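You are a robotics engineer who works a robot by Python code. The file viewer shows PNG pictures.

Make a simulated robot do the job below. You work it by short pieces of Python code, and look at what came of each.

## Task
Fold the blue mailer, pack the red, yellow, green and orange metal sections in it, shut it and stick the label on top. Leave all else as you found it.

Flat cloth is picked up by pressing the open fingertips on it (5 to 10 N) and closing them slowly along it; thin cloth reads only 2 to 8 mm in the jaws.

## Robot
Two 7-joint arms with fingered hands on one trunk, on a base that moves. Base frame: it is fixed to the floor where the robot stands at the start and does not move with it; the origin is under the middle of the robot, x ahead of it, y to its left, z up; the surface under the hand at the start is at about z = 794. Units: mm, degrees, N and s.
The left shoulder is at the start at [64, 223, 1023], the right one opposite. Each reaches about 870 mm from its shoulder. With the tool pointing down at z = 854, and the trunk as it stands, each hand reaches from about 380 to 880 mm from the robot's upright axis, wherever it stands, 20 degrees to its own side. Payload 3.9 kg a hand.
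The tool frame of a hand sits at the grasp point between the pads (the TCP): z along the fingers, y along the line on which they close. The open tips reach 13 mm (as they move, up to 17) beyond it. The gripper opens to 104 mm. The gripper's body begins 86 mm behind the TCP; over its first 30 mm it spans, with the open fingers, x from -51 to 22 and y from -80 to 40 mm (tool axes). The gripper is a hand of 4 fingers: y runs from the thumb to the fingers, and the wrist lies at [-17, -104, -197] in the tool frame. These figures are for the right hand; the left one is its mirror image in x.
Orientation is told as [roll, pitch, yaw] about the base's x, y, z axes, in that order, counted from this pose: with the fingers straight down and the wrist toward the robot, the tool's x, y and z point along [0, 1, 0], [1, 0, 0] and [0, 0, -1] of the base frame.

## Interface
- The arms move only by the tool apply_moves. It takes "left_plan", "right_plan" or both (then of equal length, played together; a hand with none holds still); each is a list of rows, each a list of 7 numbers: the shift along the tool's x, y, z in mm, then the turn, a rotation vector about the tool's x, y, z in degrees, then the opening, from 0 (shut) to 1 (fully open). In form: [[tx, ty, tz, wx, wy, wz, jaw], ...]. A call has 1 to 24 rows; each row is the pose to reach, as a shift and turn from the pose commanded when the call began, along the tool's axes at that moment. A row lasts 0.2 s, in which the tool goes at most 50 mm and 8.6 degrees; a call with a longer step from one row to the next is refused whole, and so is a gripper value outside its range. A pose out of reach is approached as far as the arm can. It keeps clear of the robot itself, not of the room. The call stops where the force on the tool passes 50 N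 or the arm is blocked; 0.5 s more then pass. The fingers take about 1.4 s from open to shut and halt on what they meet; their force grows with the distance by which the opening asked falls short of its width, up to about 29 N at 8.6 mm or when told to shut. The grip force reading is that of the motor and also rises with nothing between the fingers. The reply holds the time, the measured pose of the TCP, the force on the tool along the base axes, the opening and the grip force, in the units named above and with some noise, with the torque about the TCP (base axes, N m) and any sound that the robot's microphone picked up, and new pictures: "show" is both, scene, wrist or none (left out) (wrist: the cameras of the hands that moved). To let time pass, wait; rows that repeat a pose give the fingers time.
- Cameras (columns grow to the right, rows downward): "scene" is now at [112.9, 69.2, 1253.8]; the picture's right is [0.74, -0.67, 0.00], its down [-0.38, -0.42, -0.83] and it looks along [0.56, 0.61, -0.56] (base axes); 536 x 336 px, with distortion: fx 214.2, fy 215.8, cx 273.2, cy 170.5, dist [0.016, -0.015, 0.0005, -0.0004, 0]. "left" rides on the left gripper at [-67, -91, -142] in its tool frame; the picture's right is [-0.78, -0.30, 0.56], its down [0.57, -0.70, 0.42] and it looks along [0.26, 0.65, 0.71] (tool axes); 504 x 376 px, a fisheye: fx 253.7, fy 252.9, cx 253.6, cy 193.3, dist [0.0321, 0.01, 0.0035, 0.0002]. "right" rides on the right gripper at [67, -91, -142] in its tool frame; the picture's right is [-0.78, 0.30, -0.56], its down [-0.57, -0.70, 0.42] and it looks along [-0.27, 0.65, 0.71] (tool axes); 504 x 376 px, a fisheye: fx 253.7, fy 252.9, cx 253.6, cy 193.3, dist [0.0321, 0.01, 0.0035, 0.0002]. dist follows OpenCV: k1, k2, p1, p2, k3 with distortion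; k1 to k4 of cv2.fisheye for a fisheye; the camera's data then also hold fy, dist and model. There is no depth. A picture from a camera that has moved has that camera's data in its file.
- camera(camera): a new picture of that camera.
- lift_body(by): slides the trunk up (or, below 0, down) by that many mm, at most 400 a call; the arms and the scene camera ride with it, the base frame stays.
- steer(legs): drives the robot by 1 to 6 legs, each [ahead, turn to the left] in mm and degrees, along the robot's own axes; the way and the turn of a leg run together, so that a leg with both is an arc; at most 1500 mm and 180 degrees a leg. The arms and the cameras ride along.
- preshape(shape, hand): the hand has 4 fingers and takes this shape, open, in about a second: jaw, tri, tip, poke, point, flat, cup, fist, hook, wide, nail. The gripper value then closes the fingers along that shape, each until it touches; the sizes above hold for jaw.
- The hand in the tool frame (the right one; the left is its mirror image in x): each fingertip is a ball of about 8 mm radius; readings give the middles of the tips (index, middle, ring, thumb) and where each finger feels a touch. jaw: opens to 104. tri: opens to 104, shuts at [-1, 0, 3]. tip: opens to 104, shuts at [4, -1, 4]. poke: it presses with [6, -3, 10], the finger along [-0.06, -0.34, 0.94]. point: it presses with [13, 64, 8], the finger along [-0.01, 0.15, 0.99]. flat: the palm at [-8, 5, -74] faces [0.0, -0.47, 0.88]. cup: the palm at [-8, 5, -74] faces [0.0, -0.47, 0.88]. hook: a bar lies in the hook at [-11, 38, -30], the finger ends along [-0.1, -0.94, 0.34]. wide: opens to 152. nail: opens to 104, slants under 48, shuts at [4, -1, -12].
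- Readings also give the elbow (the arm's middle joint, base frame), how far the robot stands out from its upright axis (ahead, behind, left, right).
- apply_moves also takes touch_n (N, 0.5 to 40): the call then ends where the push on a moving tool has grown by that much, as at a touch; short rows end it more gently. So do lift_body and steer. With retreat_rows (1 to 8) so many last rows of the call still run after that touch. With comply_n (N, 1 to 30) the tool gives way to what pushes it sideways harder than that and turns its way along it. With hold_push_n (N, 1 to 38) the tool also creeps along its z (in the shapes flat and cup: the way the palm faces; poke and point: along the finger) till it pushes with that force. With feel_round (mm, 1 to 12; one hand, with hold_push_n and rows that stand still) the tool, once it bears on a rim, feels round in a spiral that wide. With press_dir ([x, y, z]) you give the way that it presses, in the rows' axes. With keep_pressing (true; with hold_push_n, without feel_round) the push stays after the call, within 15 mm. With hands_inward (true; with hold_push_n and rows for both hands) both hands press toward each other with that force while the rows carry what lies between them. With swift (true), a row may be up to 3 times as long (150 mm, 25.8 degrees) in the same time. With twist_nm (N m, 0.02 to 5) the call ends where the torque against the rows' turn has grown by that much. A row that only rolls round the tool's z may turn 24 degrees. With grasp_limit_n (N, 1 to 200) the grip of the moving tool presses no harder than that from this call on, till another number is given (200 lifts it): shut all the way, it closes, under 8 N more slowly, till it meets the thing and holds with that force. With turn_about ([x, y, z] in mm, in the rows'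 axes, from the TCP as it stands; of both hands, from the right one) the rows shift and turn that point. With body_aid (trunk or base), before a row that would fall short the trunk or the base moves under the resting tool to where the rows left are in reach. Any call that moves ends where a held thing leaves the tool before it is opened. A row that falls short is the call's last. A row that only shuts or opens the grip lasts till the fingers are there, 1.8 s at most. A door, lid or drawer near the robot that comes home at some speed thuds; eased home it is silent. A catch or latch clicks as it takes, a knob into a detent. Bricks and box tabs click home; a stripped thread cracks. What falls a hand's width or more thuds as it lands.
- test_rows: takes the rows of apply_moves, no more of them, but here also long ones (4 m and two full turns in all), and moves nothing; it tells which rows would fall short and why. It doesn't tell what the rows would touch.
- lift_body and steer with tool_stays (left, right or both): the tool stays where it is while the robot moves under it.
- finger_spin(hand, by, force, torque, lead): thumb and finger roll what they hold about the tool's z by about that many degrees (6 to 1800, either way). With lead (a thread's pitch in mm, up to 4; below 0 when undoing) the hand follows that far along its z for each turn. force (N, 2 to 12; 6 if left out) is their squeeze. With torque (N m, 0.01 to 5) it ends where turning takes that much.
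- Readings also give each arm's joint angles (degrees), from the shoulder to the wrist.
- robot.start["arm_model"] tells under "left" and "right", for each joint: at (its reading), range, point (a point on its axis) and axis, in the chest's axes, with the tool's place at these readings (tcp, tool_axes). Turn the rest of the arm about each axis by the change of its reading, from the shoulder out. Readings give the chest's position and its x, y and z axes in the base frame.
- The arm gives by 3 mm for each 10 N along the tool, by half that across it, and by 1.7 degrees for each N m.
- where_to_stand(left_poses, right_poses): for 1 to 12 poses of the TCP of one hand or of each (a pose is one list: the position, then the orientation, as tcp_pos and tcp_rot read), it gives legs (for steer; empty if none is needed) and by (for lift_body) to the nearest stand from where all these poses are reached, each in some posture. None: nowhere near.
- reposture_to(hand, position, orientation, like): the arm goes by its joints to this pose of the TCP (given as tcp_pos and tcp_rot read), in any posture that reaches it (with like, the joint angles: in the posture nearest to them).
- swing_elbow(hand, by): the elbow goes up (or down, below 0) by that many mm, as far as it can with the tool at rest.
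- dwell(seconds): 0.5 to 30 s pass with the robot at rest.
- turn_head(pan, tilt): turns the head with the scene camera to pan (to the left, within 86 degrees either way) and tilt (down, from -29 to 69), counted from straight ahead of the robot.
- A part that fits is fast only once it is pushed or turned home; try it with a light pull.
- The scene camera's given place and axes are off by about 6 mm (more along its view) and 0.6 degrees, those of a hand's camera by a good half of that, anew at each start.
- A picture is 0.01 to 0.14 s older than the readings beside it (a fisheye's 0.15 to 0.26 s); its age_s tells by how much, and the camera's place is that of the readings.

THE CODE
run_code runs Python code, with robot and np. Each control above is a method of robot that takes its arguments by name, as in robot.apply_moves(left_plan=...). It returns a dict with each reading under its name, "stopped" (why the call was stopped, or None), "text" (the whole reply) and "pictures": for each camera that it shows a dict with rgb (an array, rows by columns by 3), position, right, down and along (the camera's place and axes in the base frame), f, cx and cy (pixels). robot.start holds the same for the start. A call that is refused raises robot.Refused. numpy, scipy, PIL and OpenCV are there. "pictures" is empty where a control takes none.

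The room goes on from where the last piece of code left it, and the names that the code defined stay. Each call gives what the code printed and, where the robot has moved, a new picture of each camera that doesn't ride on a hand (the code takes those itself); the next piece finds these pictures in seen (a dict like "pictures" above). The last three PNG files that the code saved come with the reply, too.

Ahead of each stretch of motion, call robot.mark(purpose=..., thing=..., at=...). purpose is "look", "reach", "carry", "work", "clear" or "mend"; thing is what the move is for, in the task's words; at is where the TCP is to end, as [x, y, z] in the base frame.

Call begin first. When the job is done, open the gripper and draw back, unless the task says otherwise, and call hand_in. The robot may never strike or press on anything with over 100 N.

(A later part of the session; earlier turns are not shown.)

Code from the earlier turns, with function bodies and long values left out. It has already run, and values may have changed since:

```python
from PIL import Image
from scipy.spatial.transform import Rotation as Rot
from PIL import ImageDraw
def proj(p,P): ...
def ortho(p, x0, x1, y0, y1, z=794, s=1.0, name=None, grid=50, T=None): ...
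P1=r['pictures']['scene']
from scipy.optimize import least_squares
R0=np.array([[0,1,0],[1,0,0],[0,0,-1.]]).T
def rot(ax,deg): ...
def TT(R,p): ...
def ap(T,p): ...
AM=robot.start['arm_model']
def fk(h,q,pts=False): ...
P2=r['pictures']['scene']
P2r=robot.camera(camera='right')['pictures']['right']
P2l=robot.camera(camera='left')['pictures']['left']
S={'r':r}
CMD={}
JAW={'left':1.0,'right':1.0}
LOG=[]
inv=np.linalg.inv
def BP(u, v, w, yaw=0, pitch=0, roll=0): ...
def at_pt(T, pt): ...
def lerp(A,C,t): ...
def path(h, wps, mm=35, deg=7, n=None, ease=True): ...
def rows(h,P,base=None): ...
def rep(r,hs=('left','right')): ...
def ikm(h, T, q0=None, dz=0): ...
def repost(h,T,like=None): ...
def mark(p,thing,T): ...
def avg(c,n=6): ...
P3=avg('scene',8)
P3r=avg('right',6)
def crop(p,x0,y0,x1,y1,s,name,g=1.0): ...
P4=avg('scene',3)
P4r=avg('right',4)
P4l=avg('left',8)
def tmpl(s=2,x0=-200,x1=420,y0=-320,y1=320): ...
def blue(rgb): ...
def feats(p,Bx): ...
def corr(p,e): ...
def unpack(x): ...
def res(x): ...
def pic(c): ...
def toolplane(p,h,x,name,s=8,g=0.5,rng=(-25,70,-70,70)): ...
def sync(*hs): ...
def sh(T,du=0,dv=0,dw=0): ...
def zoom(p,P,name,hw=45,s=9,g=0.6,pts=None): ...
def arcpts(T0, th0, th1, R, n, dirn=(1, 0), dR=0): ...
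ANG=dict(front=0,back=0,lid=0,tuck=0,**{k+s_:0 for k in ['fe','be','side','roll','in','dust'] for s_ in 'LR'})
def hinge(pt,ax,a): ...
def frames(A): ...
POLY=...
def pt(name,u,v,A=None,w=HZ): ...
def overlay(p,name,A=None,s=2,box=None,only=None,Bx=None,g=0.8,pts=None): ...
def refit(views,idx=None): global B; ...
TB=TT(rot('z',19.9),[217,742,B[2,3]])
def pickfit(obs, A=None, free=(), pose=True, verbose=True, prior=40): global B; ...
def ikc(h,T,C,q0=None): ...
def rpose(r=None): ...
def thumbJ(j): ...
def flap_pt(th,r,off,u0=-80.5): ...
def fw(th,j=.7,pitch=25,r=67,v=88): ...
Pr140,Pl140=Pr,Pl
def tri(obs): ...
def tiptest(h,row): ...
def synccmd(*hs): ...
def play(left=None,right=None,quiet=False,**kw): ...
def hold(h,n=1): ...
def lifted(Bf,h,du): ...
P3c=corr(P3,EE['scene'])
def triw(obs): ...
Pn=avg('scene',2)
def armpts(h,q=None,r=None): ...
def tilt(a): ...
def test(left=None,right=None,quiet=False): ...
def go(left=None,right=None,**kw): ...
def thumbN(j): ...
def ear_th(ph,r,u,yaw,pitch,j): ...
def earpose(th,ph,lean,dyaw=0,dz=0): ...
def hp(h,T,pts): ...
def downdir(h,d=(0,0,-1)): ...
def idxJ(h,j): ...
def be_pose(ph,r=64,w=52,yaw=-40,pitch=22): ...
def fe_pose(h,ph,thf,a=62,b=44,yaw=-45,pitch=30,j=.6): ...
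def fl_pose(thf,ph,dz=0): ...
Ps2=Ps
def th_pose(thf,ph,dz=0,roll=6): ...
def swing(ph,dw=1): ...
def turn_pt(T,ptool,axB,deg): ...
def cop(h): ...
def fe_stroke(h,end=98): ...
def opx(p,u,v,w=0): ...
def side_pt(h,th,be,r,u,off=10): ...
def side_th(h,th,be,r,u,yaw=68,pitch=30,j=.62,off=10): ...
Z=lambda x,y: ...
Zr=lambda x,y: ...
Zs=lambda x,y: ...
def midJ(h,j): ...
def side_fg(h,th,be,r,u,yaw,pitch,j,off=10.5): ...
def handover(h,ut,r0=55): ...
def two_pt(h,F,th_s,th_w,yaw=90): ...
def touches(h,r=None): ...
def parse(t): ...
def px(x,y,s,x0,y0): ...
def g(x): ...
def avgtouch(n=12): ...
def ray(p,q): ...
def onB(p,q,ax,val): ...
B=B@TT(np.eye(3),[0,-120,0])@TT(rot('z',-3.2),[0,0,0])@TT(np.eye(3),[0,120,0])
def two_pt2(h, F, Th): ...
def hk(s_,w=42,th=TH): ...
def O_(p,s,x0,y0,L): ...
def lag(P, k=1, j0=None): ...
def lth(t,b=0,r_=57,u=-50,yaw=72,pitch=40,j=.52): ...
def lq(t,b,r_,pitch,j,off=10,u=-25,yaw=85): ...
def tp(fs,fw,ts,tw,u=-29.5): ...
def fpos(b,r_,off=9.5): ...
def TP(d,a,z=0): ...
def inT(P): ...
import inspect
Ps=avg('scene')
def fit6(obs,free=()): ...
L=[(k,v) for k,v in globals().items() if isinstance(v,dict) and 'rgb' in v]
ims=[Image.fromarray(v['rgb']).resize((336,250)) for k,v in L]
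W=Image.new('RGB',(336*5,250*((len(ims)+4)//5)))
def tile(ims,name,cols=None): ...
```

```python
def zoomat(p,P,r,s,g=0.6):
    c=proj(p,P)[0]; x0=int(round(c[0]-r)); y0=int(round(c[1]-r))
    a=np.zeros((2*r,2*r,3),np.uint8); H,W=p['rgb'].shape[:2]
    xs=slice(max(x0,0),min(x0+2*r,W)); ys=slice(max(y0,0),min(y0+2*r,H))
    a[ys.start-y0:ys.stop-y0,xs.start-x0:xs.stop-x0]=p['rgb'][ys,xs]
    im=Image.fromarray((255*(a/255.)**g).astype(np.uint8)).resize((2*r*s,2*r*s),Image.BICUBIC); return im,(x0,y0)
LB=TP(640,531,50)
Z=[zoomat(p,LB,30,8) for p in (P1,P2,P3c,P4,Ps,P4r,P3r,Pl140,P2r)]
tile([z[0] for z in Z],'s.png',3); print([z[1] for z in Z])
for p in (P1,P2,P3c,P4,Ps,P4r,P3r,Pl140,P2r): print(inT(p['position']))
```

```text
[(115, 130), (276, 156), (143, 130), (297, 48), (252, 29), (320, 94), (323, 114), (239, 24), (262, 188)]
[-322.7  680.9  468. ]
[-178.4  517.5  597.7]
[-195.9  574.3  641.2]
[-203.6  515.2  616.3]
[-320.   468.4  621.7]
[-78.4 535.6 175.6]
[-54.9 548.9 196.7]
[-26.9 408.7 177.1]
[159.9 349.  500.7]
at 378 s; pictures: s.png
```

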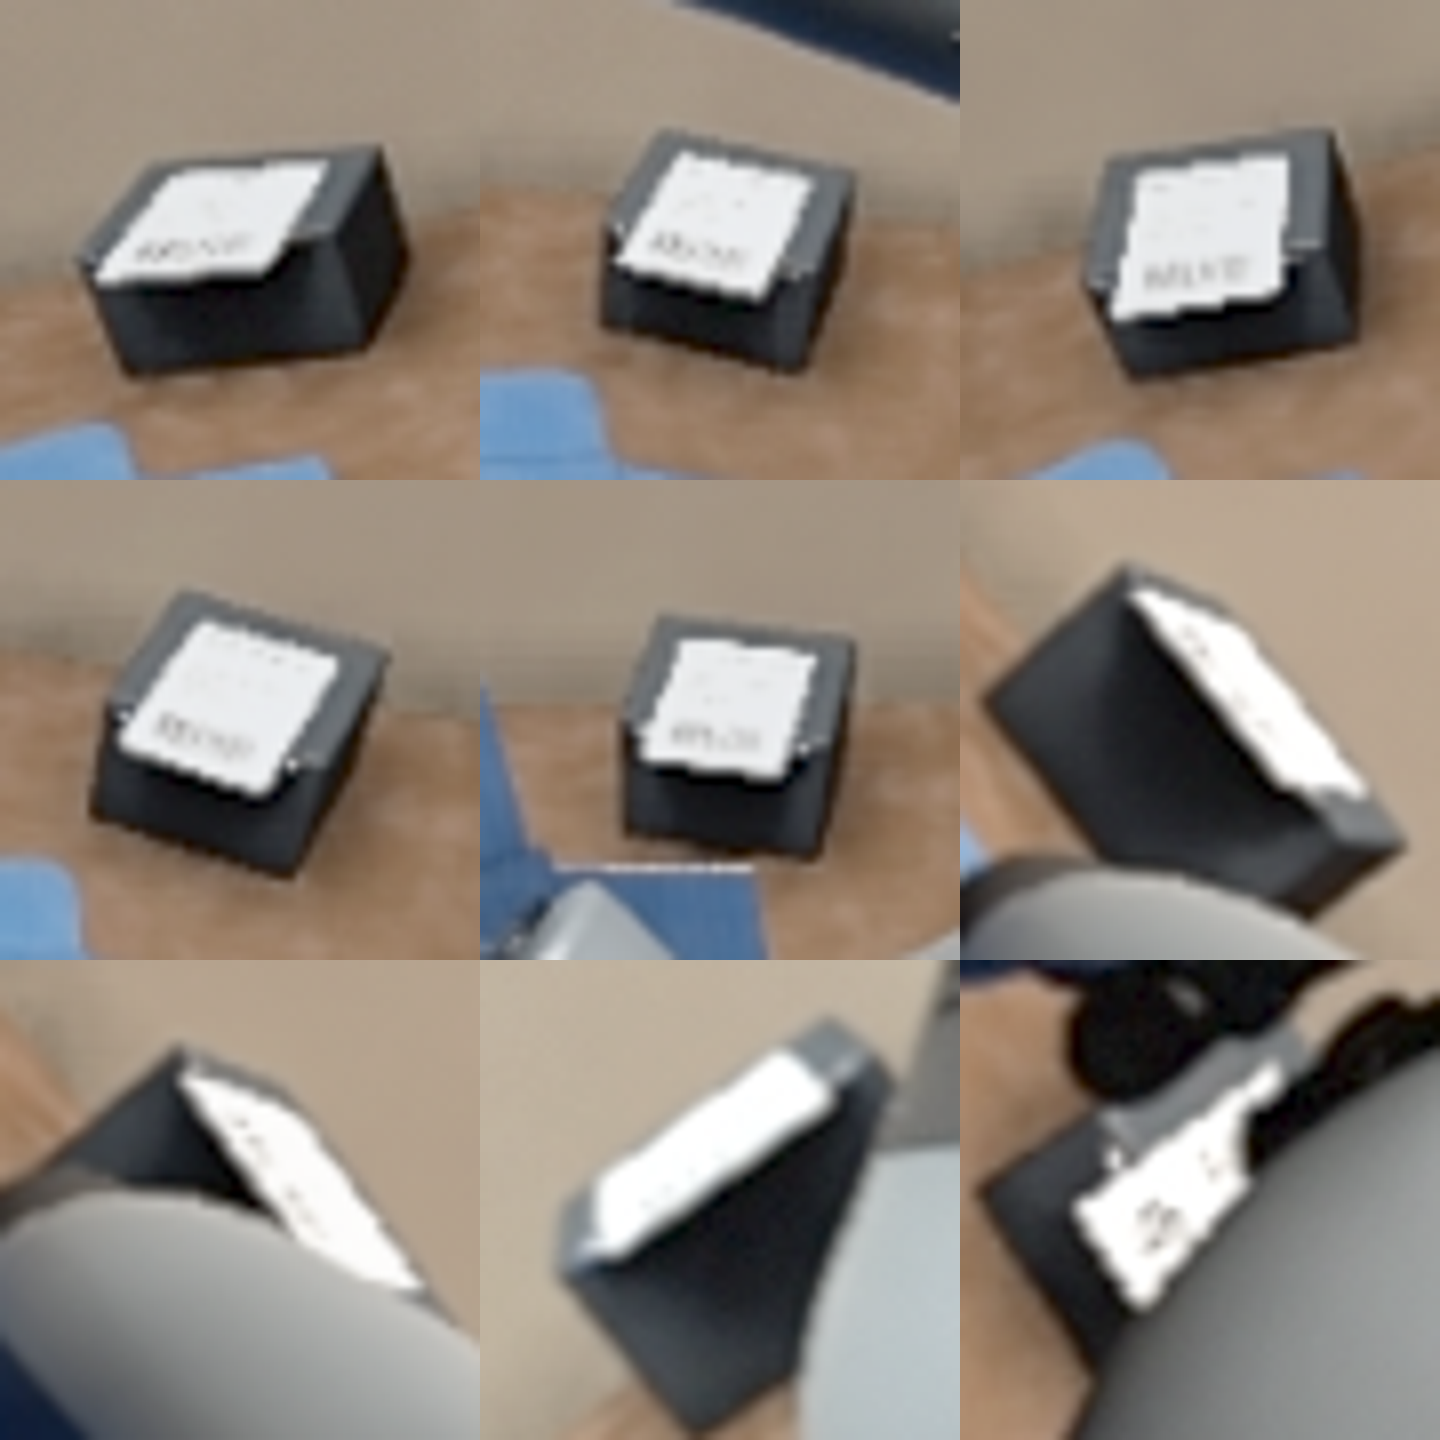

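```python
PP=[P1,P2,P3c,P4,Ps,P4r,P3r,Pl140,P2r]; OO=[z[1] for z in Z]
def tq(d): return inT(triw([(PP[i],1,(OO[i][0]+x/8,OO[i][1]+y/8)) for i,(x,y) in d.items()]))
print('FL',tq({0:(97,281),1:(137,262),2:(152,320),3:(120,263),4:(160,280),5:(168,115),7:(140,295),8:(115,245)}))
print('FR',tq({0:(270,275),1:(285,302),2:(322,295),3:(265,320),4:(303,300),5:(318,305),7:(357,135),8:(180,350)}))
print('BR',tq({0:(330,163),1:(333,182),2:(328,155),3:(340,180),4:(337,175),5:(408,315),7:(305,88)}))
print('BL',tq({0:(172,172),1:(203,152),2:(177,175),3:(203,140),4:(200,160),5:(270,150),7:(115,232),8:(315,100)}))
print('tFL',tq({0:(82,258),1:(125,225),2:(128,280),3:(108,225),4:(140,238),5:(165,85),7:(80,305),8:(140,165)}))
print('tFR',tq({0:(330,235),1:(330,272),2:(365,243),3:(312,290),4:(345,265),7:(410,120)}))
print('bFL',tq({0:(130,378),1:(122,328),2:(170,380),3:(92,332),4:(143,352),5:(25,215),7:(215,475),8:(20,232)}))
print('bFR',tq({0:(365,348),1:(325,372),2:(398,340),3:(290,398),4:(335,378)}))
for t in LOG:
    if 'nail' in t: 
        print([l for l in t.split('\n') if 'fingertips' in l or 'shape' in l or 'grip_width' in l]); 
```

```text
, [28.6, 0.8, -0.7], [0.1, -8.8, 1.5]]', 'right_grip_width: 43.0', 'right_shape: nail', 'right_fingertips: [[9.8, 28.8, -11.5], [-10.9, -2.4, -46.1], [-29.8, -6.9, -54.5], [0.0, -30.2, -12.4]]']
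['left_grip_width: 93.9', 'left_shape: jaw', 'left_fingertips: [[-12.3, 59.5, 3.7], [11.1, 59.9, 4.1], [34.8, 59.9, 1.4], [-0.3, -60.1, 1.5]]', 'right_grip_width: 42.9', 'right_shape: nail', 'right_fingertips: [[9.8, 28.8, -11.5], [-10.9, -2.4, -46.1], [-29.8, -6.9, -54.5], [0.0, -30.2, -12.4]]']
['left_grip_width: 93.1', 'left_shape: jaw', 'left_fingertips: [[-12.3, 59.5, 3.7], [10.7, 59.7, 3.2], [34.8, 59.9, 1.4], [-0.3, -60.1, 1.5]]', 'right_grip_width: 43.2', 'right_shape: nail', 'right_fingertips: [[9.8, 28.8, -11.5], [-10.9, -2.4, -46.1], [-29.8, -6.9, -54.5], [-0.2, -31.6, -12.6]]']
['left_grip_width: 89.8', 'left_shape: jaw', 'left_fingertips: [[-12.3, 59.5, 3.7], [10.7, 60.4, 3.8], [34.8, 59.9, 1.4], [-0.7, -55.6, 1.1]]', 'right_grip_width: 4.0', 'right_shape: nail', 'right_fingertips: [[7.9, 5.4, -15.6], [-11.2, -2.5, -57.3], [-31.1, -4.1, -65.0], [1.7, -10.3, -13.5]]']
['left_grip_width: 89.3', 'left_shape: jaw', 'left_fingertips: [[-12.3, 59.5, 3.7], [11.2, 59.6, 2.7], [34.8, 59.9, 1.4], [-0.5, -58.2, 0.8]]', 'right_grip_width: 1.7', 'right_shape: nail', 'right_fingertips: [[8.2, 6.7, -13.3], [-11.2, -2.5, -58.2], [-30.1, -4.1, -64.5], [0.2, -8.9, -14.2]]']
['left_grip_width: 89.7', 'left_shape: jaw', 'left_fingertips: [[-12.3, 59.5, 3.7], [10.4, 60.0, 4.0], [34.8, 59.9, 1.4], [-0.8, -56.0, 1.2]]', 'right_grip_width: 3.1', 'right_shape: nail', 'right_fingertips: [[7.4, 4.6, -13.2], [-11.2, -2.5, -58.2], [-30.1, -4.1, -64.5], [1.3, -10.9, -12.8]]']
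['left_grip_width: 89.6', 'left_shape: jaw', 'left_fingertips: [[-12.3, 59.5, 3.7], [10.4, 60.0, 4.0], [34.8, 59.9, 1.4], [-0.8, -56.0, 1.2]]', 'right_grip_width: 3.2', 'right_shape: nail', 'right_fingertips: [[8.3, 3.9, -14.7], [-11.2, -2.5, -58.2], [-30.1, -4.1, -64.5], [2.6, -9.6, -13.9]]']
['left_grip_width: 89.0', 'left_shape: jaw', 'left_fingertips: [[-12.3, 59.5, 3.7], [10.9, 60.0, 3.0], [34.8, 59.9, 1.4], [-0.8, -56.0, 1.2]]', 'right_grip_width: 5.3', 'right_shape: nail', 'right_fingertips: [[7.4, 3.9, -16.0], [-11.2, -2.5, -58.2], [-30.1, -4.1, -64.5], [2.6, -9.6, -13.9]]']
['left_grip_width: 89.7', 'left_shape: jaw', 'left_fingertips: [[-12.3, 59.5, 3.7], [10.9, 60.0, 4.7], [34.8, 59.9, 1.4], [-1.0, -56.9, 1.7]]', 'right_grip_width: 6.0', 'right_shape: nail', 'right_fingertips: [[7.4, 4.0, -16.8], [-11.2, -2.5, -58.2], [-30.1, -4.1, -64.5], [2.0, -10.4, -14.5]]']
['left_grip_width: 40.8', 'left_shape: jaw', 'left_fingertips: [[-9.0, 29.3, 4.2], [11.2, 28.1, 3.7], [32.6, 28.7, 0.7], [-0.4, -28.8, 2.2]]', 'right_grip_width: 4.0', 'right_shape: nail', 'right_fingertips: [[8.1, 3.5, -16.2], [-11.2, -2.5, -58.2], [-30.1, -4.1, -64.5], [2.0, -10.4, -14.5]]']
['left_grip_width: 41.9', 'left_shape: jaw', 'left_fingertips: [[-9.0, 29.3, 4.2], [11.2, 28.1, 3.7], [32.6, 28.7, 0.7], [-0.3, -29.4, 3.0]]', 'right_grip_width: 2.7', 'right_shape: nail', 'right_fingertips: [[8.0, 5.6, -15.5], [-11.2, -2.5, -58.2], [-30.1, -4.1, -64.5], [1.1, -8.4, -15.5]]']
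['left_grip_width: 62.0', 'left_shape: jaw', 'left_fingertips: [[-9.7, 39.3, 3.6], [10.7, 39.6, 4.5], [32.8, 39.1, 1.0], [0.2, -39.2, 3.1]]', 'right_grip_width: 3.4', 'right_shape: nail', 'right_fingertips: [[8.0, 5.6, -15.5], [-11.2, -2.5, -58.2], [-30.1, -4.1, -64.5], [1.1, -8.4, -15.5]]']
['left_grip_width: 47.3', 'left_shape: jaw', 'left_fingertips: [[-10.0, 31.1, 4.4], [10.8, 30.5, 3.8], [31.8, 30.7, 0.6], [-1.3, -32.2, 2.8]]', 'right_grip_width: 5.1', 'right_shape: nail', 'right_fingertips: [[8.0, 5.6, -15.5], [-11.2, -2.5, -58.2], [-30.1, -4.1, -64.5], [2.1, -8.9, -14.7]]']
['left_grip_width: 46.3', 'left_shape: jaw', 'left_fingertips: [[-10.0, 31.1, 4.4], [10.6, 31.7, 3.2], [32.1, 30.7, 0.8], [-0.1, -32.4, 2.9]]', 'right_grip_width: 5.3', 'right_shape: nail', 'right_fingertips: [[7.6, 3.9, -14.7], [-11.2, -2.5, -58.2], [-30.1, -4.1, -64.5], [1.7, -9.9, -14.7]]']
['left_grip_width: 82.4', 'left_shape: jaw', 'left_fingertips: [[-11.2, 49.0, 4.3], [11.5, 48.9, 3.8], [33.8, 48.9, 1.1], [0.1, -50.5, 1.7]]', 'right_grip_width: 5.3', 'right_shape: nail', 'right_fingertips: [[7.6, 3.9, -14.7], [-11.2, -2.5, -58.2], [-30.1, -4.1, -64.5], [1.7, -9.9, -14.7]]']
['left_grip_width: 96.1', 'left_shape: flat', 'left_fingertips: [[-16.3, 93.0, -19.8], [11.3, 100.3, -13.8], [37.9, 92.5, -18.0], [-49.7, 50.0, -43.4]]', 'right_grip_width: 5.3', 'right_shape: nail', 'right_fingertips: [[7.6, 3.9, -14.7], [-11.2, -2.5, -58.2], [-30.1, -4.1, -64.5], [1.7, -9.9, -14.7]]']
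['left_grip_width: 96.1', 'left_shape: flat', 'left_fingertips: [[-16.6, 95.3, -24.0], [11.3, 105.6, -18.5], [39.0, 97.4, -22.3], [-40.8, 55.9, -47.0]]', 'right_grip_width: 5.8', 'right_shape: nail', 'right_fingertips: [[7.8, 3.0, -16.0], [-11.2, -2.5, -58.2], [-30.1, -4.1, -64.5], [1.7, -9.9, -14.7]]']
['left_grip_width: 96.1', 'left_shape: flat', 'left_fingertips: [[-16.6, 95.3, -24.0], [11.3, 105.6, -18.5], [39.0, 97.4, -22.3], [-41.5, 56.5, -47.2]]', 'right_grip_width: 5.8', 'right_shape: nail', 'right_fingertips: [[7.8, 3.0, -16.0], [-11.2, -2.5, -58.2], [-30.1, -4.1, -64.5], [1.7, -9.9, -14.7]]']
['left_grip_width: 96.1', 'left_shape: flat', 'left_fingertips: [[-15.2, 94.1, -22.6], [11.3, 105.6, -18.5], [39.8, 96.8, -24.0], [-41.2, 56.3, -47.6]]', 'right_grip_width: 6.0', 'right_shape: nail', 'right_fingertips: [[7.8, 3.0, -16.0], [-11.2, -2.5, -58.2], [-30.1, -4.1, -64.5], [1.7, -9.9, -14.7]]']
['left_grip_width: 96.1', 'left_shape: flat', 'left_fingertips: [[-17.3, 94.8, -23.8], [11.3, 105.6, -18.5], [39.8, 96.8, -24.0], [-42.7, 56.1, -47.0]]', 'right_grip_width: 6.0', 'right_shape: nail', 'right_fingertips: [[7.8, 3.0, -16.0], [-11.2, -2.5, -58.2], [-30.1, -4.1, -64.5], [1.7, -9.9, -14.7]]']
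['left_grip_width: 96.1', 'left_shape: flat', 'left_fingertips: [[-17.3, 94.8, -23.8], [11.3, 105.6, -18.5], [39.8, 96.8, -24.0], [-41.6, 55.5, -46.9]]', 'right_grip_width: 6.0', 'right_shape: nail', 'right_fingertips: [[7.8, 3.0, -16.0], [-11.2, -2.5, -58.2], [-30.1, -4.1, -64.5], [1.7, -9.9, -14.7]]']
['left_grip_width: 96.1', 'left_shape: flat', 'left_fingertips: [[-17.3, 94.8, -23.8], [11.3, 105.6, -18.5], [39.8, 96.8, -24.0], [-42.4, 55.8, -47.2]]', 'right_grip_width: 6.0', 'right_shape: nail', 'right_fingertips: [[7.8, 3.0, -16.0], [-11.2, -2.5, -58.2], [-30.1, -4.1, -64.5], [1.7, -9.9, -14.7]]']
['left_grip_width: 96.1', 'left_shape: flat', 'left_fingertips: [[-17.3, 94.8, -23.8], [11.3, 105.6, -18.5], [39.4, 99.2, -26.0], [-42.2, 55.6, -46.2]]', 'right_grip_width: 6.0', 'right_shape: nail', 'right_fingertips: [[7.8, 3.0, -16.0], [-11.2, -2.5, -58.2], [-30.1, -4.1, -64.5], [1.7, -9.9, -14.7]]']
['left_grip_width: 96.1', 'left_shape: flat', 'left_fingertips: [[-17.3, 94.8, -23.8], [11.3, 105.6, -18.5], [38.7, 95.1, -23.6], [-40.5, 55.6, -47.0]]', 'right_grip_width: 32.0', 'right_shape: nail', 'right_fingertips: [[8.7, 22.5, -11.8], [-10.5, -4.2, -45.4], [-29.7, -7.2, -54.0], [1.3, -25.1, -12.9]]']
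['left_grip_width: 96.1', 'left_shape: flat', 'left_fingertips: [[-17.3, 94.8, -23.8], [11.3, 105.6, -18.5], [38.8, 97.1, -23.4], [-41.7, 56.2, -45.7]]', 'right_grip_width: 32.0', 'right_shape: nail', 'right_fingertips: [[8.7, 22.5, -11.8], [-10.5, -4.2, -45.4], [-29.7, -7.2, -54.0], [1.3, -25.1, -12.9]]']
['left_grip_width: 96.1', 'left_shape: flat', 'left_fingertips: [[-17.3, 94.8, -23.8], [11.3, 105.6, -18.5], [38.8, 97.1, -23.4], [-42.1, 56.2, -46.8]]', 'right_grip_width: 32.0', 'right_shape: nail', 'right_fingertips: [[8.7, 22.5, -11.8], [-10.5, -4.2, -45.4], [-29.7, -7.2, -54.0], [1.3, -25.1, -12.9]]']
['left_grip_width: 96.1', 'left_shape: flat', 'left_fingertips: [[-17.3, 94.8, -23.8], [11.3, 105.6, -18.5], [38.1, 93.9, -20.7], [-39.8, 56.0, -46.7]]', 'right_grip_width: 95.1', 'right_shape: nail', 'right_fingertips: [[11.7, 54.1, 3.3], [-10.5, -4.2, -45.4], [-29.7, -7.2, -54.0], [0.4, -59.6, 1.4]]']
at 378 s; pictures: none, as the robot has not moved
```

```python
LFL=tq({0:(97,281),1:(137,262),2:(152,320),3:(120,263),4:(160,280),5:(168,115),7:(140,295),8:(115,245)})
LFR=tq({0:(270,275),1:(285,302),2:(322,295),3:(265,320),4:(303,300),5:(318,305),7:(357,135),8:(180,350)})
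LBR=tq({0:(330,163),1:(333,182),2:(328,155),3:(340,180),4:(337,175),5:(408,315),7:(305,88)})
LBL=tq({0:(172,172),1:(203,152),2:(177,175),3:(203,140),4:(200,160),5:(270,150),7:(115,232),8:(315,100)})
print(LFL,LFR,LBR,LBL)
print('tFL',tq({0:(82,258),1:(125,225),2:(128,280),3:(108,225),4:(140,238),5:(165,85),7:(80,305),8:(140,165)}))
print('tFR',tq({0:(330,235),1:(330,272),2:(365,243),3:(312,290),4:(345,265),7:(410,120)}))
print('bFL',tq({0:(130,378),1:(122,328),2:(170,380),3:(92,332),4:(143,352),5:(25,215),7:(215,475),8:(20,232)}))
print('bFR',tq({0:(365,348),1:(325,372),2:(398,340),3:(290,398),4:(335,378)}))
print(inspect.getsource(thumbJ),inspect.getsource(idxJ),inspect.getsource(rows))
```

```text
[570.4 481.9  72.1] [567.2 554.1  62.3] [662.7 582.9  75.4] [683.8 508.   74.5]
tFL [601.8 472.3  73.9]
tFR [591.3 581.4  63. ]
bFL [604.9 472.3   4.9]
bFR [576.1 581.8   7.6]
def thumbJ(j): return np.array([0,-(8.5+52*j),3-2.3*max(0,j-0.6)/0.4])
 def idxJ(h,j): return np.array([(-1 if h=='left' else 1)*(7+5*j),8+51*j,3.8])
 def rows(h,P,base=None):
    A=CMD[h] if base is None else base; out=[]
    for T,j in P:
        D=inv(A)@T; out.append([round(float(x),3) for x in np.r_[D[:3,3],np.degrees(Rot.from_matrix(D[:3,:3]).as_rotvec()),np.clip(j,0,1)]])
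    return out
at 378 s; pictures: none, as the robot has not moved
```

```python
def TPose(d,a,z,yaw=0,pitch=0,roll=0):
    return TB@TT(rot('z',yaw+1e-9)@rot('y',-pitch+1e-9)@rot('x',roll+1e-9)@R0,[d,-a,z])
def chest_at(d,a,hd,z): 
    T=TB@TT(rot('z',hd+1e-9),[d,-a,0]); T[2,3]=z+4; return T
def box_at(d,a,yaw): return TB@TT(rot('z',yaw+1e-9),[d,-a,0])
def quadpts(a,b,c,d,n=14):
    s=np.linspace(0,1,n); return np.array([(1-i)*((1-j)*a+j*b)+i*((1-j)*d+j*c) for i in s for j in s])
STAND=quadpts(TP(100,788,0),TP(100,1210,0),TP(260,1210,262),TP(260,788,262),18)
def lidpts(Bx,A=None):
    Fm=frames(A or ANG); out=[]
    for k in ('lid','tuck','dustL','dustR','front','sideL','sideR','back'):
        q=np.array(POLY[k]+POLY[k][:1],float); q=np.concatenate([np.linspace(a,b,max(2,int(np.linalg.norm(a-b)/15))) for a,b in zip(q[:-1],q[1:])])
        out.append(ap(Bx@Fm[k],np.c_[q,np.full(len(q),1.5)]))
    return np.concatenate(out)
def segd(P,a,b):
    d=b-a; t=np.clip((P-a)@d/(d@d),0,1); return np.linalg.norm(P-a-t[:,None]*d,axis=1).min()
def armclear(h,q,C,OB):
    T,P=fk(h,q,True); P=ap(C,P)
    return min(segd(OB,P[1],P[3])-62,segd(OB,P[3],P[5])-48,segd(OB,P[5],P[6])-50)
def ik2(h,T,C,q0=None,OB=None,want=60):
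    Tc=inv(C)@T; rg=np.array(AM[h]['range']); mid=rg.mean(1); half=(rg[:,1]-rg[:,0])/2
    sg=-1 if h=='left' else 1
    seeds=[q0] if q0 is not None else [[80,30,-100*sg,70,20*sg,0,60*sg],[60,40,-50*sg,80,50*sg,-70,50*sg],[60,40,-50*sg,80,-40*sg,-60,-60*sg],[90,20,-120*sg,60,100*sg,-60,-20*sg]]
    def f(q):
        F=fk(h,q); r=np.r_[F[:3,3]-Tc[:3,3],Rot.from_matrix(F[:3,:3]@Tc[:3,:3].T).as_rotvec()*300,1.0*((q-mid)/half)**3]
        return r if OB is None else np.r_[r,0.05*max(0,want-armclear(h,q,C,OB))]
    best=None
    for s0 in seeds:
        s=least_squares(f,np.clip(np.array(s0,float),rg[:,0]+3,rg[:,1]-3),bounds=(rg[:,0]+1,rg[:,1]-1),max_nfev=40)
        if best is None or s.cost<best.cost: best=s
        if best.cost<0.5: break
    return best.x,np.linalg.norm(best.fun[:6]),(None if OB is None else armclear(h,best.x,C,OB))
print(AM['left']['range'])
import time; t0=time.time()
Bx=box_at(230,520,22); OB=np.r_[STAND,lidpts(Bx)]
for st in [(-130,665,22,1220),(-130,665,22,1150),(-110,680,5,1200)]:
    C=chest_at(*st); print(st)
    for n,h,T in [('red','right',TPose(543,845,12,83)),('red-','right',TPose(543,845,12,-97)),('green','right',TPose(463,1118,12,92)),('green-','right',TPose(463,1118,12,-88)),('orange','right',TPose(622,1063,12,89)),('orange-','right',TPose(622,1063,12,-91)),('orange15','right',TPose(622,1063,12,89,0,-15)),('yellow','left',TPose(520,85,12,40)),('yellow10','left',TPose(520,85,12,40,10))]:
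        q,e,c=ik2(h,T,C,OB=OB); print('  ',n,np.round(q).astype(int),round(e,1),round(c))
print(time.time()-t0)
print(TPose(622,1063,12,89,0,-15)[:3,2]@TB[:3,:3])
```

```text
[[-66.0, 170.0], [-23.0, 147.0], [-147.0, 147.0], [2.0, 144.0], [-164.0, 164.0], [-115.0, 115.0], [-172.0, 172.0]]
(-130, 665, 22, 1220)
   red [ 52  74 -95  59 -17  49  73] 0.0 59
   red- [  71   55 -101   55  -99   85  -42] 0.0 85
   green [  49   73 -146   32   34   83   30] 0.2 33
   green- [  65   94 -119   98   61  -60  146] 0.0 54
   orange [  43   56  -16   20   91  -83 -109] 65.4 21
   orange- [  62   59 -107   45   83  -66  123] 0.0 58
   orange15 [  40   56   -8   20   91  -77 -120] 31.9 13
   yellow [  71   22 -111   21   89  -29   52] 24.1 63
   yellow10 [  71   19 -135   21   87  -18   76] 4.8 47
(-130, 665, 22, 1150)
   red [  72   82 -116   70   -9   48   73] 0.0 58
   red- [  81   62 -107   64  -94   88  -42] 0.0 60
   green [  65   86 -146   46   19   81   34] 0.1 31
   green- [ 101   96 -146   83 -101   60  -60] 0.0 47
   orange [  48   60  -18   20   91  -90 -106] 50.3 -18
   orange- [  79   67 -125   59   91  -66  125] 0.0 56
   orange15 [  46   60  -11   20   92  -84 -117] 15.6 -23
   yellow [  76   24 -103   21   89  -37   44] 5.1 50
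   yellow10 [ 56  25 -42  37  19 -43  51] 0.1 48
(-110, 680, 5, 1200)
   red [  76   50 -122   54   -3   48   72] 0.0 58
   red- [  81   30 -108   63   85  -88  154] 0.0 60
   green [  68   62 -107   38  163  -77 -120] 0.1 32
   green- [  88   67 -131   74  -98   60  -55] 0.0 55
   orange [  59   41  -32   20   91  -81 -104] 67.7 11
   orange- [  72   28 -118   23   92  -70  114] 3.9 8
   orange15 [  57   41  -26   20   92  -75 -115] 32.4 4
   yellow [ 33  39 -13  52  21 -53  37] 0.4 47
   yellow10 [ 26  44 -22  61  14 -45  55] 0.0 60
14.997355937957764
[ 0.3 -0.  -1. ]
at 378 s; pictures: none, as the robot has not moved
```

```python
SPH=[((-14,-20,-101),45),((-15,-60,-150),45),((-17,-104,-197),50),((67,-91,-142),30),((-11,45,-55),35),((0,-50,-50),20)]
def hsph(h,T):
    m=np.array([-1 if h=='left' else 1,1,1]); return ap(T,np.array([np.array(c)*m for c,r in SPH],float)),np.array([r for c,r in SPH])
def handclear(h,T,OB):
    c,r=hsph(h,T); return (np.linalg.norm(c[:,None]-OB[None],axis=2).min(1)-r).min()
def flapT(h,phi,th,s=118,d=42,al=50,sg=0,Bx=None,back=None):
    Bx=B if Bx is None else Bx; k='dustL' if h=='left' else 'dustR'; g=1 if h=='left' else -1
    A=dict(ANG); A['back']=min(90,90+phi) if back is None else back; A['lid']=90+phi-A['back']; A[k]=th
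    F=frames(A)[k]; es=F[:3,0]; ed=g*F[:3,1]; en=F[:3,2]; a=np.radians(al); s_=np.radians(sg)
    z0=-(np.cos(a)*ed+np.sin(a)*es); z=np.cos(s_)*z0+np.sin(s_)*en; y=-np.cos(s_)*en+np.sin(s_)*z0
    return Bx@at_pt(TT(np.c_[np.cross(y,z),y,z],ap(F,[157.5+s,g*(113+d),1.5])),[0,0,3])
def BPx(Bx,u,v,w,yaw=0,pitch=0,roll=0): return Bx@inv(B)@BP(u,v,w,yaw,pitch,roll)
FS=[(-4,0,0),(2,45,10),(12,90,20),(30,95,24),(50,93,24)]
for bx,D,z in [((220,470,20),390,1200),((200,450,24),380,1200)]:
    Bx=box_at(*bx); OB=np.r_[STAND,lidpts(Bx)]
    st=(bx[0]-D*np.cos(np.radians(bx[2])),bx[1]+D*np.sin(np.radians(bx[2])),bx[2],z); C=chest_at(*st); print(bx,np.round(st))
    for n,h,T,q0 in [('red','right',TPose(543,845,12,83),None),('green-','right',TPose(463,1118,12,-88),[90,80,-130,80,-100,60,-55]),('orange-','right',TPose(622,1063,12,-91),[62,59,-107,45,-97,66,-57]),('yellow','left',TPose(520,85,12,40),None),
        ('pR90','right',BPx(Bx,0,-40,15,90),None),('pR0','right',BPx(Bx,0,0,35,0),[80,40,-100,110,-40,60,0]),('pR-90','right',BPx(Bx,0,-40,15,-90),[80,40,-100,110,-90,60,-50]),('pL-90','left',BPx(Bx,0,40,15,-90),None),('pL90','left',BPx(Bx,0,40,15,90),None)]:
        q,e,c=ik2(h,T,C,q0,OB=OB); print('  ',n,np.round(q).astype(int),round(e,1),round(c))
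    D=580; st=(bx[0]-D*np.cos(np.radians(bx[2])),bx[1]+D*np.sin(np.radians(bx[2])),bx[2],z); C=chest_at(*st); q=None
    for phi,th,sg in FS:
        T=flapT('right',phi,th,sg=sg,Bx=Bx); q,e,c=ik2('right',T,C,q,OB=STAND); print('   flap',phi,th,np.round(q).astype(int),round(e,1),round(c),round(handclear('right',T,STAND)),np.round(ap(inv(Bx)@T,[[0,0,3],[-17,-104,-197]])).tolist())
```

```text
(220, 470, 20) [-146.  603.   20. 1200.]
   red [  65   71 -120   51    4   57   62] 0.0 57
   green- [  80   86 -135   65  -91   49  -69] 0.0 51
   orange- [  61   51 -146    4  -42   62  -95] 18.7 0
   yellow [  73   19 -112   21   89  -34   56] 2.6 42
   pR90 [  77   60 -113  108  -56   18  116] 0.1 27
   pR0 [ 120   14 -125  117 -126   54  -35] 0.0 61
   pR-90 [  95   19 -114   89  -86   86   -4] 0.0 64
   pL-90 [ 13  41 -42 125  59 -70 -34] 0.1 27
   pL90 [  -8  -22  -39   91  -56 -114  113] 17.5 53
   flap -4 0 [ 82  72 -93  99 101 -21  53] 0.0 55 61 [[94.0, -155.0, 196.0], [0.0, -297.0, 345.0]]
   flap 2 45 [ 68  77 -86 122  27 -50 146] 0.0 75 75 [[47.0, -143.0, 195.0], [-113.0, -202.0, 344.0]]
   flap 12 90 [ 30  38 -52 120  -7 -97 157] 0.0 115 114 [[15.0, -113.0, 185.0], [-172.0, -84.0, 309.0]]
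   flap 30 95 [ -5   9 -37 113 -54 -63 150] 0.0 154 105 [[-15.0, -109.0, 160.0], [-230.0, -82.0, 222.0]]
   flap 50 93 [-21  -4 -25 106 -90 -31 171] 41.0 130 100 [[-37.0, -111.0, 122.0], [-261.0, -89.0, 106.0]]
(200, 450, 24) [-147.  605.   24. 1200.]
   red [  58   77 -111   54   -1   56   63] 0.0 58
   green- [  74   93 -130   67  -94   49  -69] 0.0 51
   orange- [  58   55 -146    5  -39   62  -96] 12.5 2
   yellow [  75   15 -114   21   89  -33   57] 16.4 31
   pR90 [  71   62 -106  108  -67   22  124] 0.1 27
   pR0 [ 120   13 -125  118 -126   55  -33] 0.0 61
   pR-90 [  95   19 -115   91  -85   85   -3] 0.0 64
   pL-90 [ 14  44 -44 127  60 -67 -32] 0.1 27
   pL90 [ -10  -22  -41   93  -58 -114  113] 16.5 53
   flap -4 0 [ 77  72 -86  99  97 -23  54] 0.0 58 73 [[94.0, -155.0, 196.0], [0.0, -297.0, 345.0]]
   flap 2 45 [ 58  75 -74 122  27 -53 140] 0.1 94 96 [[47.0, -143.0, 195.0], [-113.0, -202.0, 344.0]]
   flap 12 90 [ 22  27 -43 117 -16 -95 146] 0.0 119 135 [[15.0, -113.0, 185.0], [-172.0, -84.0, 309.0]]
   flap 30 95 [ -7   4 -34 112 -56 -60 147] 0.0 168 125 [[-15.0, -109.0, 160.0], [-230.0, -82.0, 222.0]]
   flap 50 93 [-21  -4 -25 106 -90 -31 171] 41.0 142 118 [[-37.0, -111.0, 122.0], [-261.0, -89.0, 106.0]]
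at 378 s; pictures: none, as the robot has not moved
```

```python
def flapT2(h,phi,th,s=120,d=38,al=70,sg=0,Bx=None,opt=1):
    T=flapT(h,phi,th,s,d,al,sg,Bx)
    return T if opt==1 else T@TT(rot('z',180),[0,0,0])
def margin(h,q):
    rg=np.array(AM[h]['range']); return np.minimum(q-rg[:,0],rg[:,1]-q).min()
def pathik(h,Ts,C,seeds):
    best=None
    for s0 in seeds:
        q=s0; Q=[]; E=0
        for T in Ts[::-1]:
            q,e,_=ik2(h,T,C,q); Q.append(q); E=max(E,e)
        m=min(margin(h,q) for q in Q)-E
        if best is None or m>best[0]: best=(m,np.array(Q[::-1]))
    return best
Bx=box_at(220,490,20); t0=time.time()
for opt,al,sgs in [(1,70,(10,18,25,25,25)),(1,80,(20,25,30,30,30)),(2,70,(0,0,0,0,0)),(2,70,(-20,-10,0,0,0))]:
  for D,z in [(560,1200),(650,1200),(650,1080),(740,1120)]:
    st=(220-D*np.cos(np.radians(20)),490+D*np.sin(np.radians(20)),20,z); C=chest_at(*st)
    Ts=[flapT2('right',phi,th,al=al,sg=sg,Bx=Bx,opt=opt) for (phi,th,_),sg in zip(FS,sgs)]
    seeds=[[0,20,-30,110,-80,-50,130],[20,20,-30,110,90,50,-40],[60,30,-90,110,60,30,0]] if opt==1 else [[0,20,-30,110,60,-30,-90],[0,20,-30,110,-110,30,90],[60,30,-90,110,-90,30,60]]
    m,Q=pathik('right',Ts,C,seeds); print(opt,al,D,z,round(m),np.round(Q[[0,2,4]]).astype(int).tolist())
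print(time.time()-t0)
```

```text
1 70 560 1200 8 [[50, 49, -36, 94, 66, -76, 48], [20, -3, -21, 113, -22, -107, 111], [-19, 5, -35, 115, -62, -49, 149]]
1 70 650 1200 15 [[63, 33, -33, 61, 62, -76, 32], [34, 0, -16, 94, -14, -100, 114], [-2, 2, -28, 101, -53, -50, 147]]
1 70 650 1080 2 [[73, 33, -28, 57, 62, -87, 32], [49, -3, -8, 93, -15, -113, 107], [8, 4, -30, 115, -41, -69, 133]]
1 70 740 1120 -21 [[91, 25, -61, 21, 91, -66, 18], [57, 3, -10, 70, -5, -98, 113], [19, 4, -24, 94, -39, -59, 140]]
1 80 560 1200 1 [[64, 48, -50, 83, 75, -83, 45], [27, -12, -10, 107, -21, -114, 101], [-15, 6, -34, 122, -41, -59, 132]]
1 80 650 1200 7 [[80, 24, -48, 32, 70, -80, 22], [40, 0, -11, 88, -4, -108, 111], [2, 5, -28, 108, -33, -60, 133]]
1 80 650 1080 -3 [[97, 25, -65, 21, 91, -85, 18], [60, -17, 15, 82, -30, -114, 92], [13, 5, -26, 119, -25, -79, 124]]
1 80 740 1120 -58 [[93, 23, -69, 21, 91, -73, 19], [65, 13, -18, 63, 18, -102, 117], [23, 7, -22, 98, -21, -68, 129]]
2 70 560 1200 -37 [[93, 25, -98, 25, 143, -114, -164], [90, 79, -101, 124, 79, -19, -30], [15, 69, -55, 120, -59, -17, 39]]
2 70 650 1200 -106 [[87, 22, -64, 21, 109, -114, -163], [50, 55, -45, 101, 79, -52, -54], [5, 35, -31, 116, 24, -24, -67]]
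2 70 650 1080 -116 [[102, 28, -95, 25, 142, -114, -161], [60, 56, -38, 101, 86, -64, -50], [14, 41, -25, 128, 29, -39, -58]]
2 70 740 1120 -181 [[91, 23, -52, 21, 97, -114, -162], [68, 43, -43, 73, 87, -62, -66], [23, 32, -25, 107, 38, -34, -72]]
2 70 560 1200 17 [[88, 40, -97, 36, -45, 98, 8], [34, 55, -27, 101, -98, 58, 111], [-12, 32, -13, 118, -115, 26, 66]]
2 70 650 1200 -36 [[86, 21, -49, 21, 91, -105, -163], [50, 55, -45, 101, 79, -52, -54], [5, 35, -31, 116, 24, -24, -67]]
2 70 650 1080 -50 [[95, 24, -45, 21, 91, -114, -159], [60, 56, -38, 101, 86, -64, -50], [14, 41, -25, 128, 29, -39, -58]]
2 70 740 1120 -109 [[91, 23, -50, 21, 91, -102, -162], [68, 43, -43, 73, 87, -62, -66], [23, 32, -25, 107, 38, -34, -72]]
12.573537826538086
at 378 s; pictures: none, as the robot has not moved
```

```python
for bx,D,z in [((240,510,20),370,1180),((240,520,16),370,1180),((230,500,22),350,1200)]:
    Bx=box_at(*bx); OB=np.r_[STAND,lidpts(Bx)]
    st=(bx[0]-D*np.cos(np.radians(bx[2])),bx[1]+D*np.sin(np.radians(bx[2])),bx[2],z); C=chest_at(*st); print(bx,np.round(st))
    for n,h,T,q0 in [('red','right',TPose(543,845,12,83),None),('green-','right',TPose(463,1118,12,-88),[90,80,-130,80,-100,60,-55]),('orange-','right',TPose(622,1063,12,-91),[62,59,-107,45,-97,66,-57]),('orange-10','right',TPose(622,1063,12,-91,0,10),[62,59,-107,45,-97,66,-57]),('yellow','left',TPose(520,85,12,40),None),('yellow8','left',TPose(520,85,12,40,8),None),
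        ('pR90','right',BPx(Bx,0,-40,15,90),None),('pR0','right',BPx(Bx,0,0,35,0),[80,40,-100,110,-40,60,0]),('pR-90','right',BPx(Bx,0,-40,15,-90),[80,40,-100,110,-90,60,-50]),('pL-90','left',BPx(Bx,0,40,15,-90),None),('pL0','left',BPx(Bx,0,0,15,0),None)]:
        q,e,c=ik2(h,T,C,q0,OB=OB); print('  ',n,np.round(q).astype(int),round(e,1),round(c))
    print([round(handclear('right',flapT2('right',phi,th,sg=sg,Bx=Bx),STAND)) for (phi,th,_),sg in zip(FS,(10,18,25,25,25))])
print(TPose(622,1063,12,-91,0,10)[:3,2]@TB[:3,:3])
```

```text
(240, 510, 20) [-108.  637.   20. 1180.]
   red [  58   81 -101   69  -16   49   73] 0.0 59
   green- [  84   97 -129   82 -105   58  -60] 0.0 52
   orange- [  70   65 -115   34  -85   66  -78] 0.0 57
   orange-10 [  62   75  -94   50 -107   63  -63] 0.0 60
   yellow [ 52  26 -37  43  25 -53  45] 0.0 65
   yellow8 [ 44  26 -32  51  10 -50  51] 0.0 62
   pR90 [  85   61 -120  114  -53   14  116] 0.0 27
   pR0 [ 123   16 -123  122 -124   56  -34] 0.0 61
   pR-90 [  99   20 -115   95  -83   85   -1] 0.0 63
   pL-90 [ 13  44 -43 131  59 -70 -30] 0.1 27
   pL0 [-11   8 -57 122 -33 -85  48] 0.0 42
[132, 87, 86, 71, 64]
(240, 520, 16) [-116.  622.   16. 1180.]
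   red [  68   74 -114   63   -8   51   69] 0.0 58
   green- [  88   88 -136   76  -99   55  -63] 0.0 51
   orange- [  74   51 -146   20  -53   62  -88] 0.2 37
   orange-10 [  71   65 -110   40  -95   59  -68] 0.0 58
   yellow [ 45  23 -17  47  10 -57  40] 0.0 75
   yellow8 [ 39  19 -11  54  -3 -53  42] 0.0 68
   pR90 [  95   58 -135  124    9    0   58] 0.1 23
   pR0 [ 123   16 -123  122 -124   56  -34] 0.0 61
   pR-90 [  99   20 -115   95  -83   85   -1] 0.0 63
   pL-90 [ 13  44 -43 131  59 -70 -30] 0.1 27
   pL0 [-11   8 -57 122 -33 -85  48] 0.0 42
[113, 68, 69, 58, 52]
(230, 500, 22) [ -95.  631.   22. 1200.]
   red [ 48  84 -91  71 -18  47  72] 0.0 67
   green- [  61  101 -107   84 -109   58  -59] 0.0 55
   orange- [  57   71  -89   40 -104   69  -76] 0.0 60
   orange-10 [  55   78  -87   53 -110   62  -61] 0.0 73
   yellow [ 52  27 -46  44  28 -50  50] 0.0 61
   yellow8 [ 46  30 -47  52  16 -47  61] 0.0 60
   pR90 [  72   63 -107  113  -75   20  132] 0.1 27
   pR0 [ 121   11 -123  122 -126   58  -29] 0.0 61
   pR-90 [ 102   14 -121   95  -78   78    1] 0.0 58
   pL-90 [  9  44 -45 132  56 -68 -31] 0.1 27
   pL0 [-15  11 -59 122 -35 -82  51] 0.0 42
[136, 96, 95, 80, 72]
[ 0.2 -0.  -1. ]
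at 378 s; pictures: none, as the robot has not moved
```

```python
def RP(x,y,h,yaw=0,pitch=0,roll=0):
    rp=rpose(); return TT(rot('z',rp[2]),[rp[0],rp[1],TB[2,3]])@TT(rot('z',yaw+1e-9)@rot('y',-pitch+1e-9)@rot('x',roll+1e-9)@R0,[x,y,h])
T0=CMD['right']; j=JAW['right']
Tend=RP(520,-270,350,66)
mark('clear','blue mailer',Tend)
P=[(sh(T0,0,-a,b),j) for a,b in [(0,5),(1,10),(3,15),(6,20),(9,27),(12,40)]]
CMD['right']=P[-1][0]
P2_=path('right',[(sh(T0,-3,-30,110),j),(lerp(sh(T0,-10,-30,200),Tend,0.45),0.65),(Tend,0.55)],mm=42,ease=False)
CMD['right']=T0
r=go(right=P+P2_)
print(r['right_elbow'])
```

```text
t 382.4 stopped: None
  > left_touch: [[-8.2, 5.1, 2.8], [11.0, 5.0, 2.9], [30.3, 5.2, -2.3], [-0.1, -3.9, 1.8]]
  > right joints allow a turn about the tool's z of: [40.0, -310.0]
  right B [ -71.7 -335.5  347.3] [ 0.   0.2 53.2] F [ 1.2  0.2 -0.5] M [-3.  1.  0.] w 57.8 gf 0.0 err [2.8 0.3] q [ 120   97 -124   97  -35   60  115]
[273.8, -238.8, 1347.7]
at 382 s; pictures: scene
```

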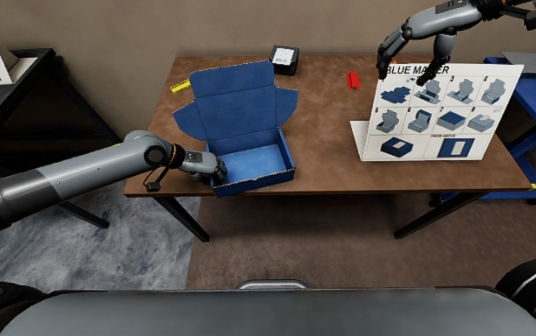

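```python
Ps=avg('scene'); Pl=avg('left'); Pr=avg('right')
overlay(Ps,'s.png',ANG,6,(160,50,310,210),g=0.7)
overlay(Pl,'l.png',ANG,2,(0,0,504,376),only=['base','front','sideL','sideR','inR'],g=0.7)
crop(Pr,0,0,504,376,2,'r.png',0.7)
rep(S['r'])
```

```text
t 382.4 stopped: None
  > left_touch: [[-8.2, 5.1, 2.8], [11.0, 5.0, 2.9], [30.3, 5.2, -2.3], [-0.1, -3.9, 1.8]]
  > right joints allow a turn about the tool's z of: [40.0, -310.0]
  left B [-37.2 118.6  34.1] [  0.2  -4.1 -90.3] F [ 1.  -2.3  3.4] M [ 4. -5. -2.] w 8.2 gf 28.6 err [3.1 0.4] q [ 26  75 -51 120  94 -40 -43]
  right B [ -71.7 -335.5  347.3] [ 0.   0.2 53.2] F [ 1.2  0.2 -0.5] M [-3.  1.  0.] w 57.8 gf 0.0 err [2.8 0.3] q [ 120   97 -124   97  -35   60  115]
at 382 s; pictures: s.png, l.png, r.png
```

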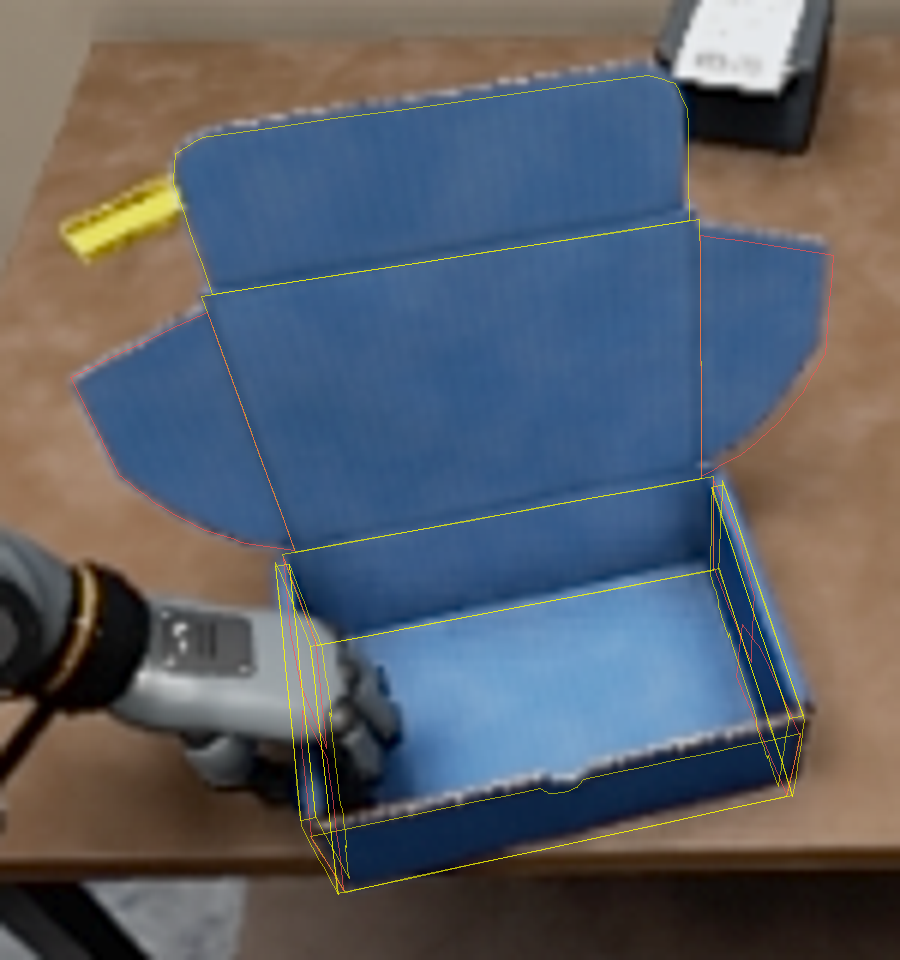

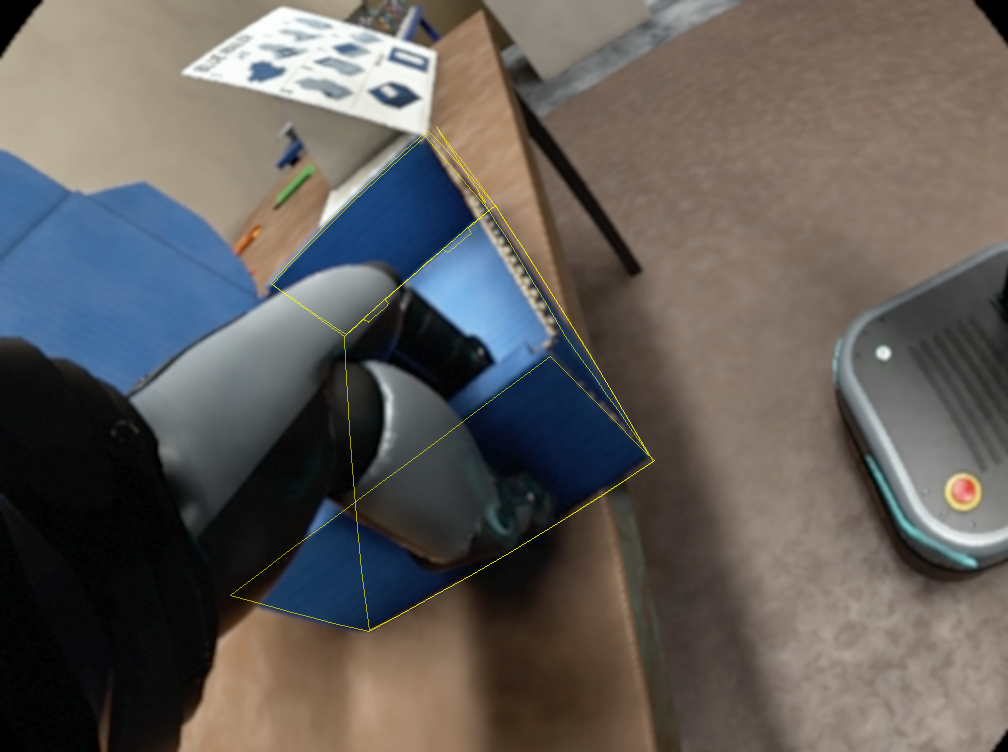

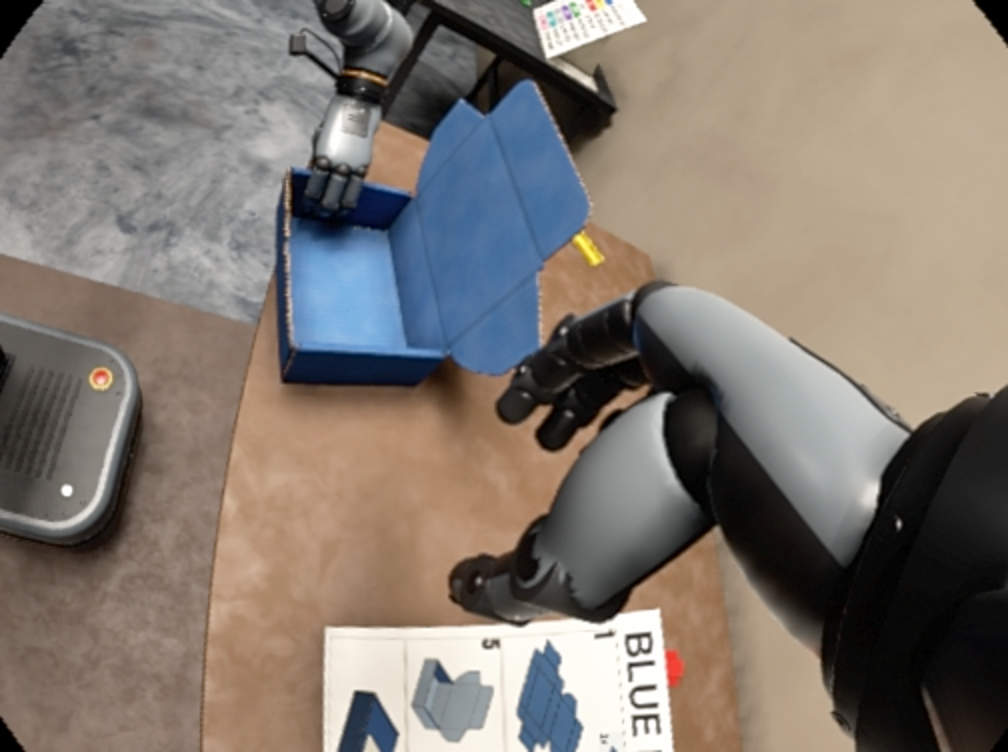

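```python
Bn=box_at(240,510,20)
T0=CMD['left']; T1=Bn@inv(B)@T0
mark('carry','blue mailer',T1)
r=go(left=path('left',[lerp(T0,T1,0.1)@TT(np.eye(3),[0,0,-1.5]),lerp(T0,T1,0.92)@TT(np.eye(3),[0,0,-1.5]),T1],mm=24))
B=Bn.copy()
Tend=RP(590,290,350,5)
mark('clear','blue mailer',Tend)
r=go(left=[(T1,0.22)])
r=go(left=path('left',[(sh(T1,0,0,25),0.24),(sh(T1,-3,3,85),0.26),(lerp(sh(T1,-30,10,150),Tend,0.4),0.4),(Tend,0.55)],mm=42,deg=8))
print(r['left_elbow'],rpose(),inT([*rpose()[:2],0]))
```

```text
t 384.8 stopped: None
  > left_touch: [[-7.9, 5.4, 3.4], [10.8, 3.6, 0.7], [29.6, 2.2, -2.4], [-0.2, -4.5, 2.0]]
  > left joints allow a turn about the tool's z of: [70.0, -190.0]
  left B [ 86.1 -30.2  34.3] [  0.2  -3.7 -82.5] F [-1.1  2.1  5.2] M [ 9. -0.  3.] w 7.8 gf 28.5 err [2.7 0.4] q [ 47  44 -58  89  81 -46 -29]
t 387.3 stopped: None
  > left_mean force: [-0.09, 0.06, -0.2]
  > right_mean force: [-0.05, 0.02, -0.07]
  > left joints allow a turn about the tool's z of: [70.0, -200.0]
  left B [-38.2 121.3  37.8] [  0.3  -4.  -90.1] F [-0.2  0.1  0.7] M [ 1. -1.  0.] w 23.2 gf 0.1 err [4.  0.3] q [ 46  44 -58  90  81 -46 -28]
t 390.6 stopped: None
  > left joints allow a turn about the tool's z of: [130.0, -150.0]
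  left B [ 32.3 336.9 351.1] [  0.1  -0.1 -15.9] F [-0.5 -0.4  0.9] M [-3. -1. -2.] w 56.4 gf 0.0 err [1.3 0.2] q [ 54  86 -38 119  70 -76  54]
[-8.9, 681.1, 1248.5] [-36.  156.5  19.2] [-437.2  464.4 -792.9]
at 391 s; pictures: scene
```

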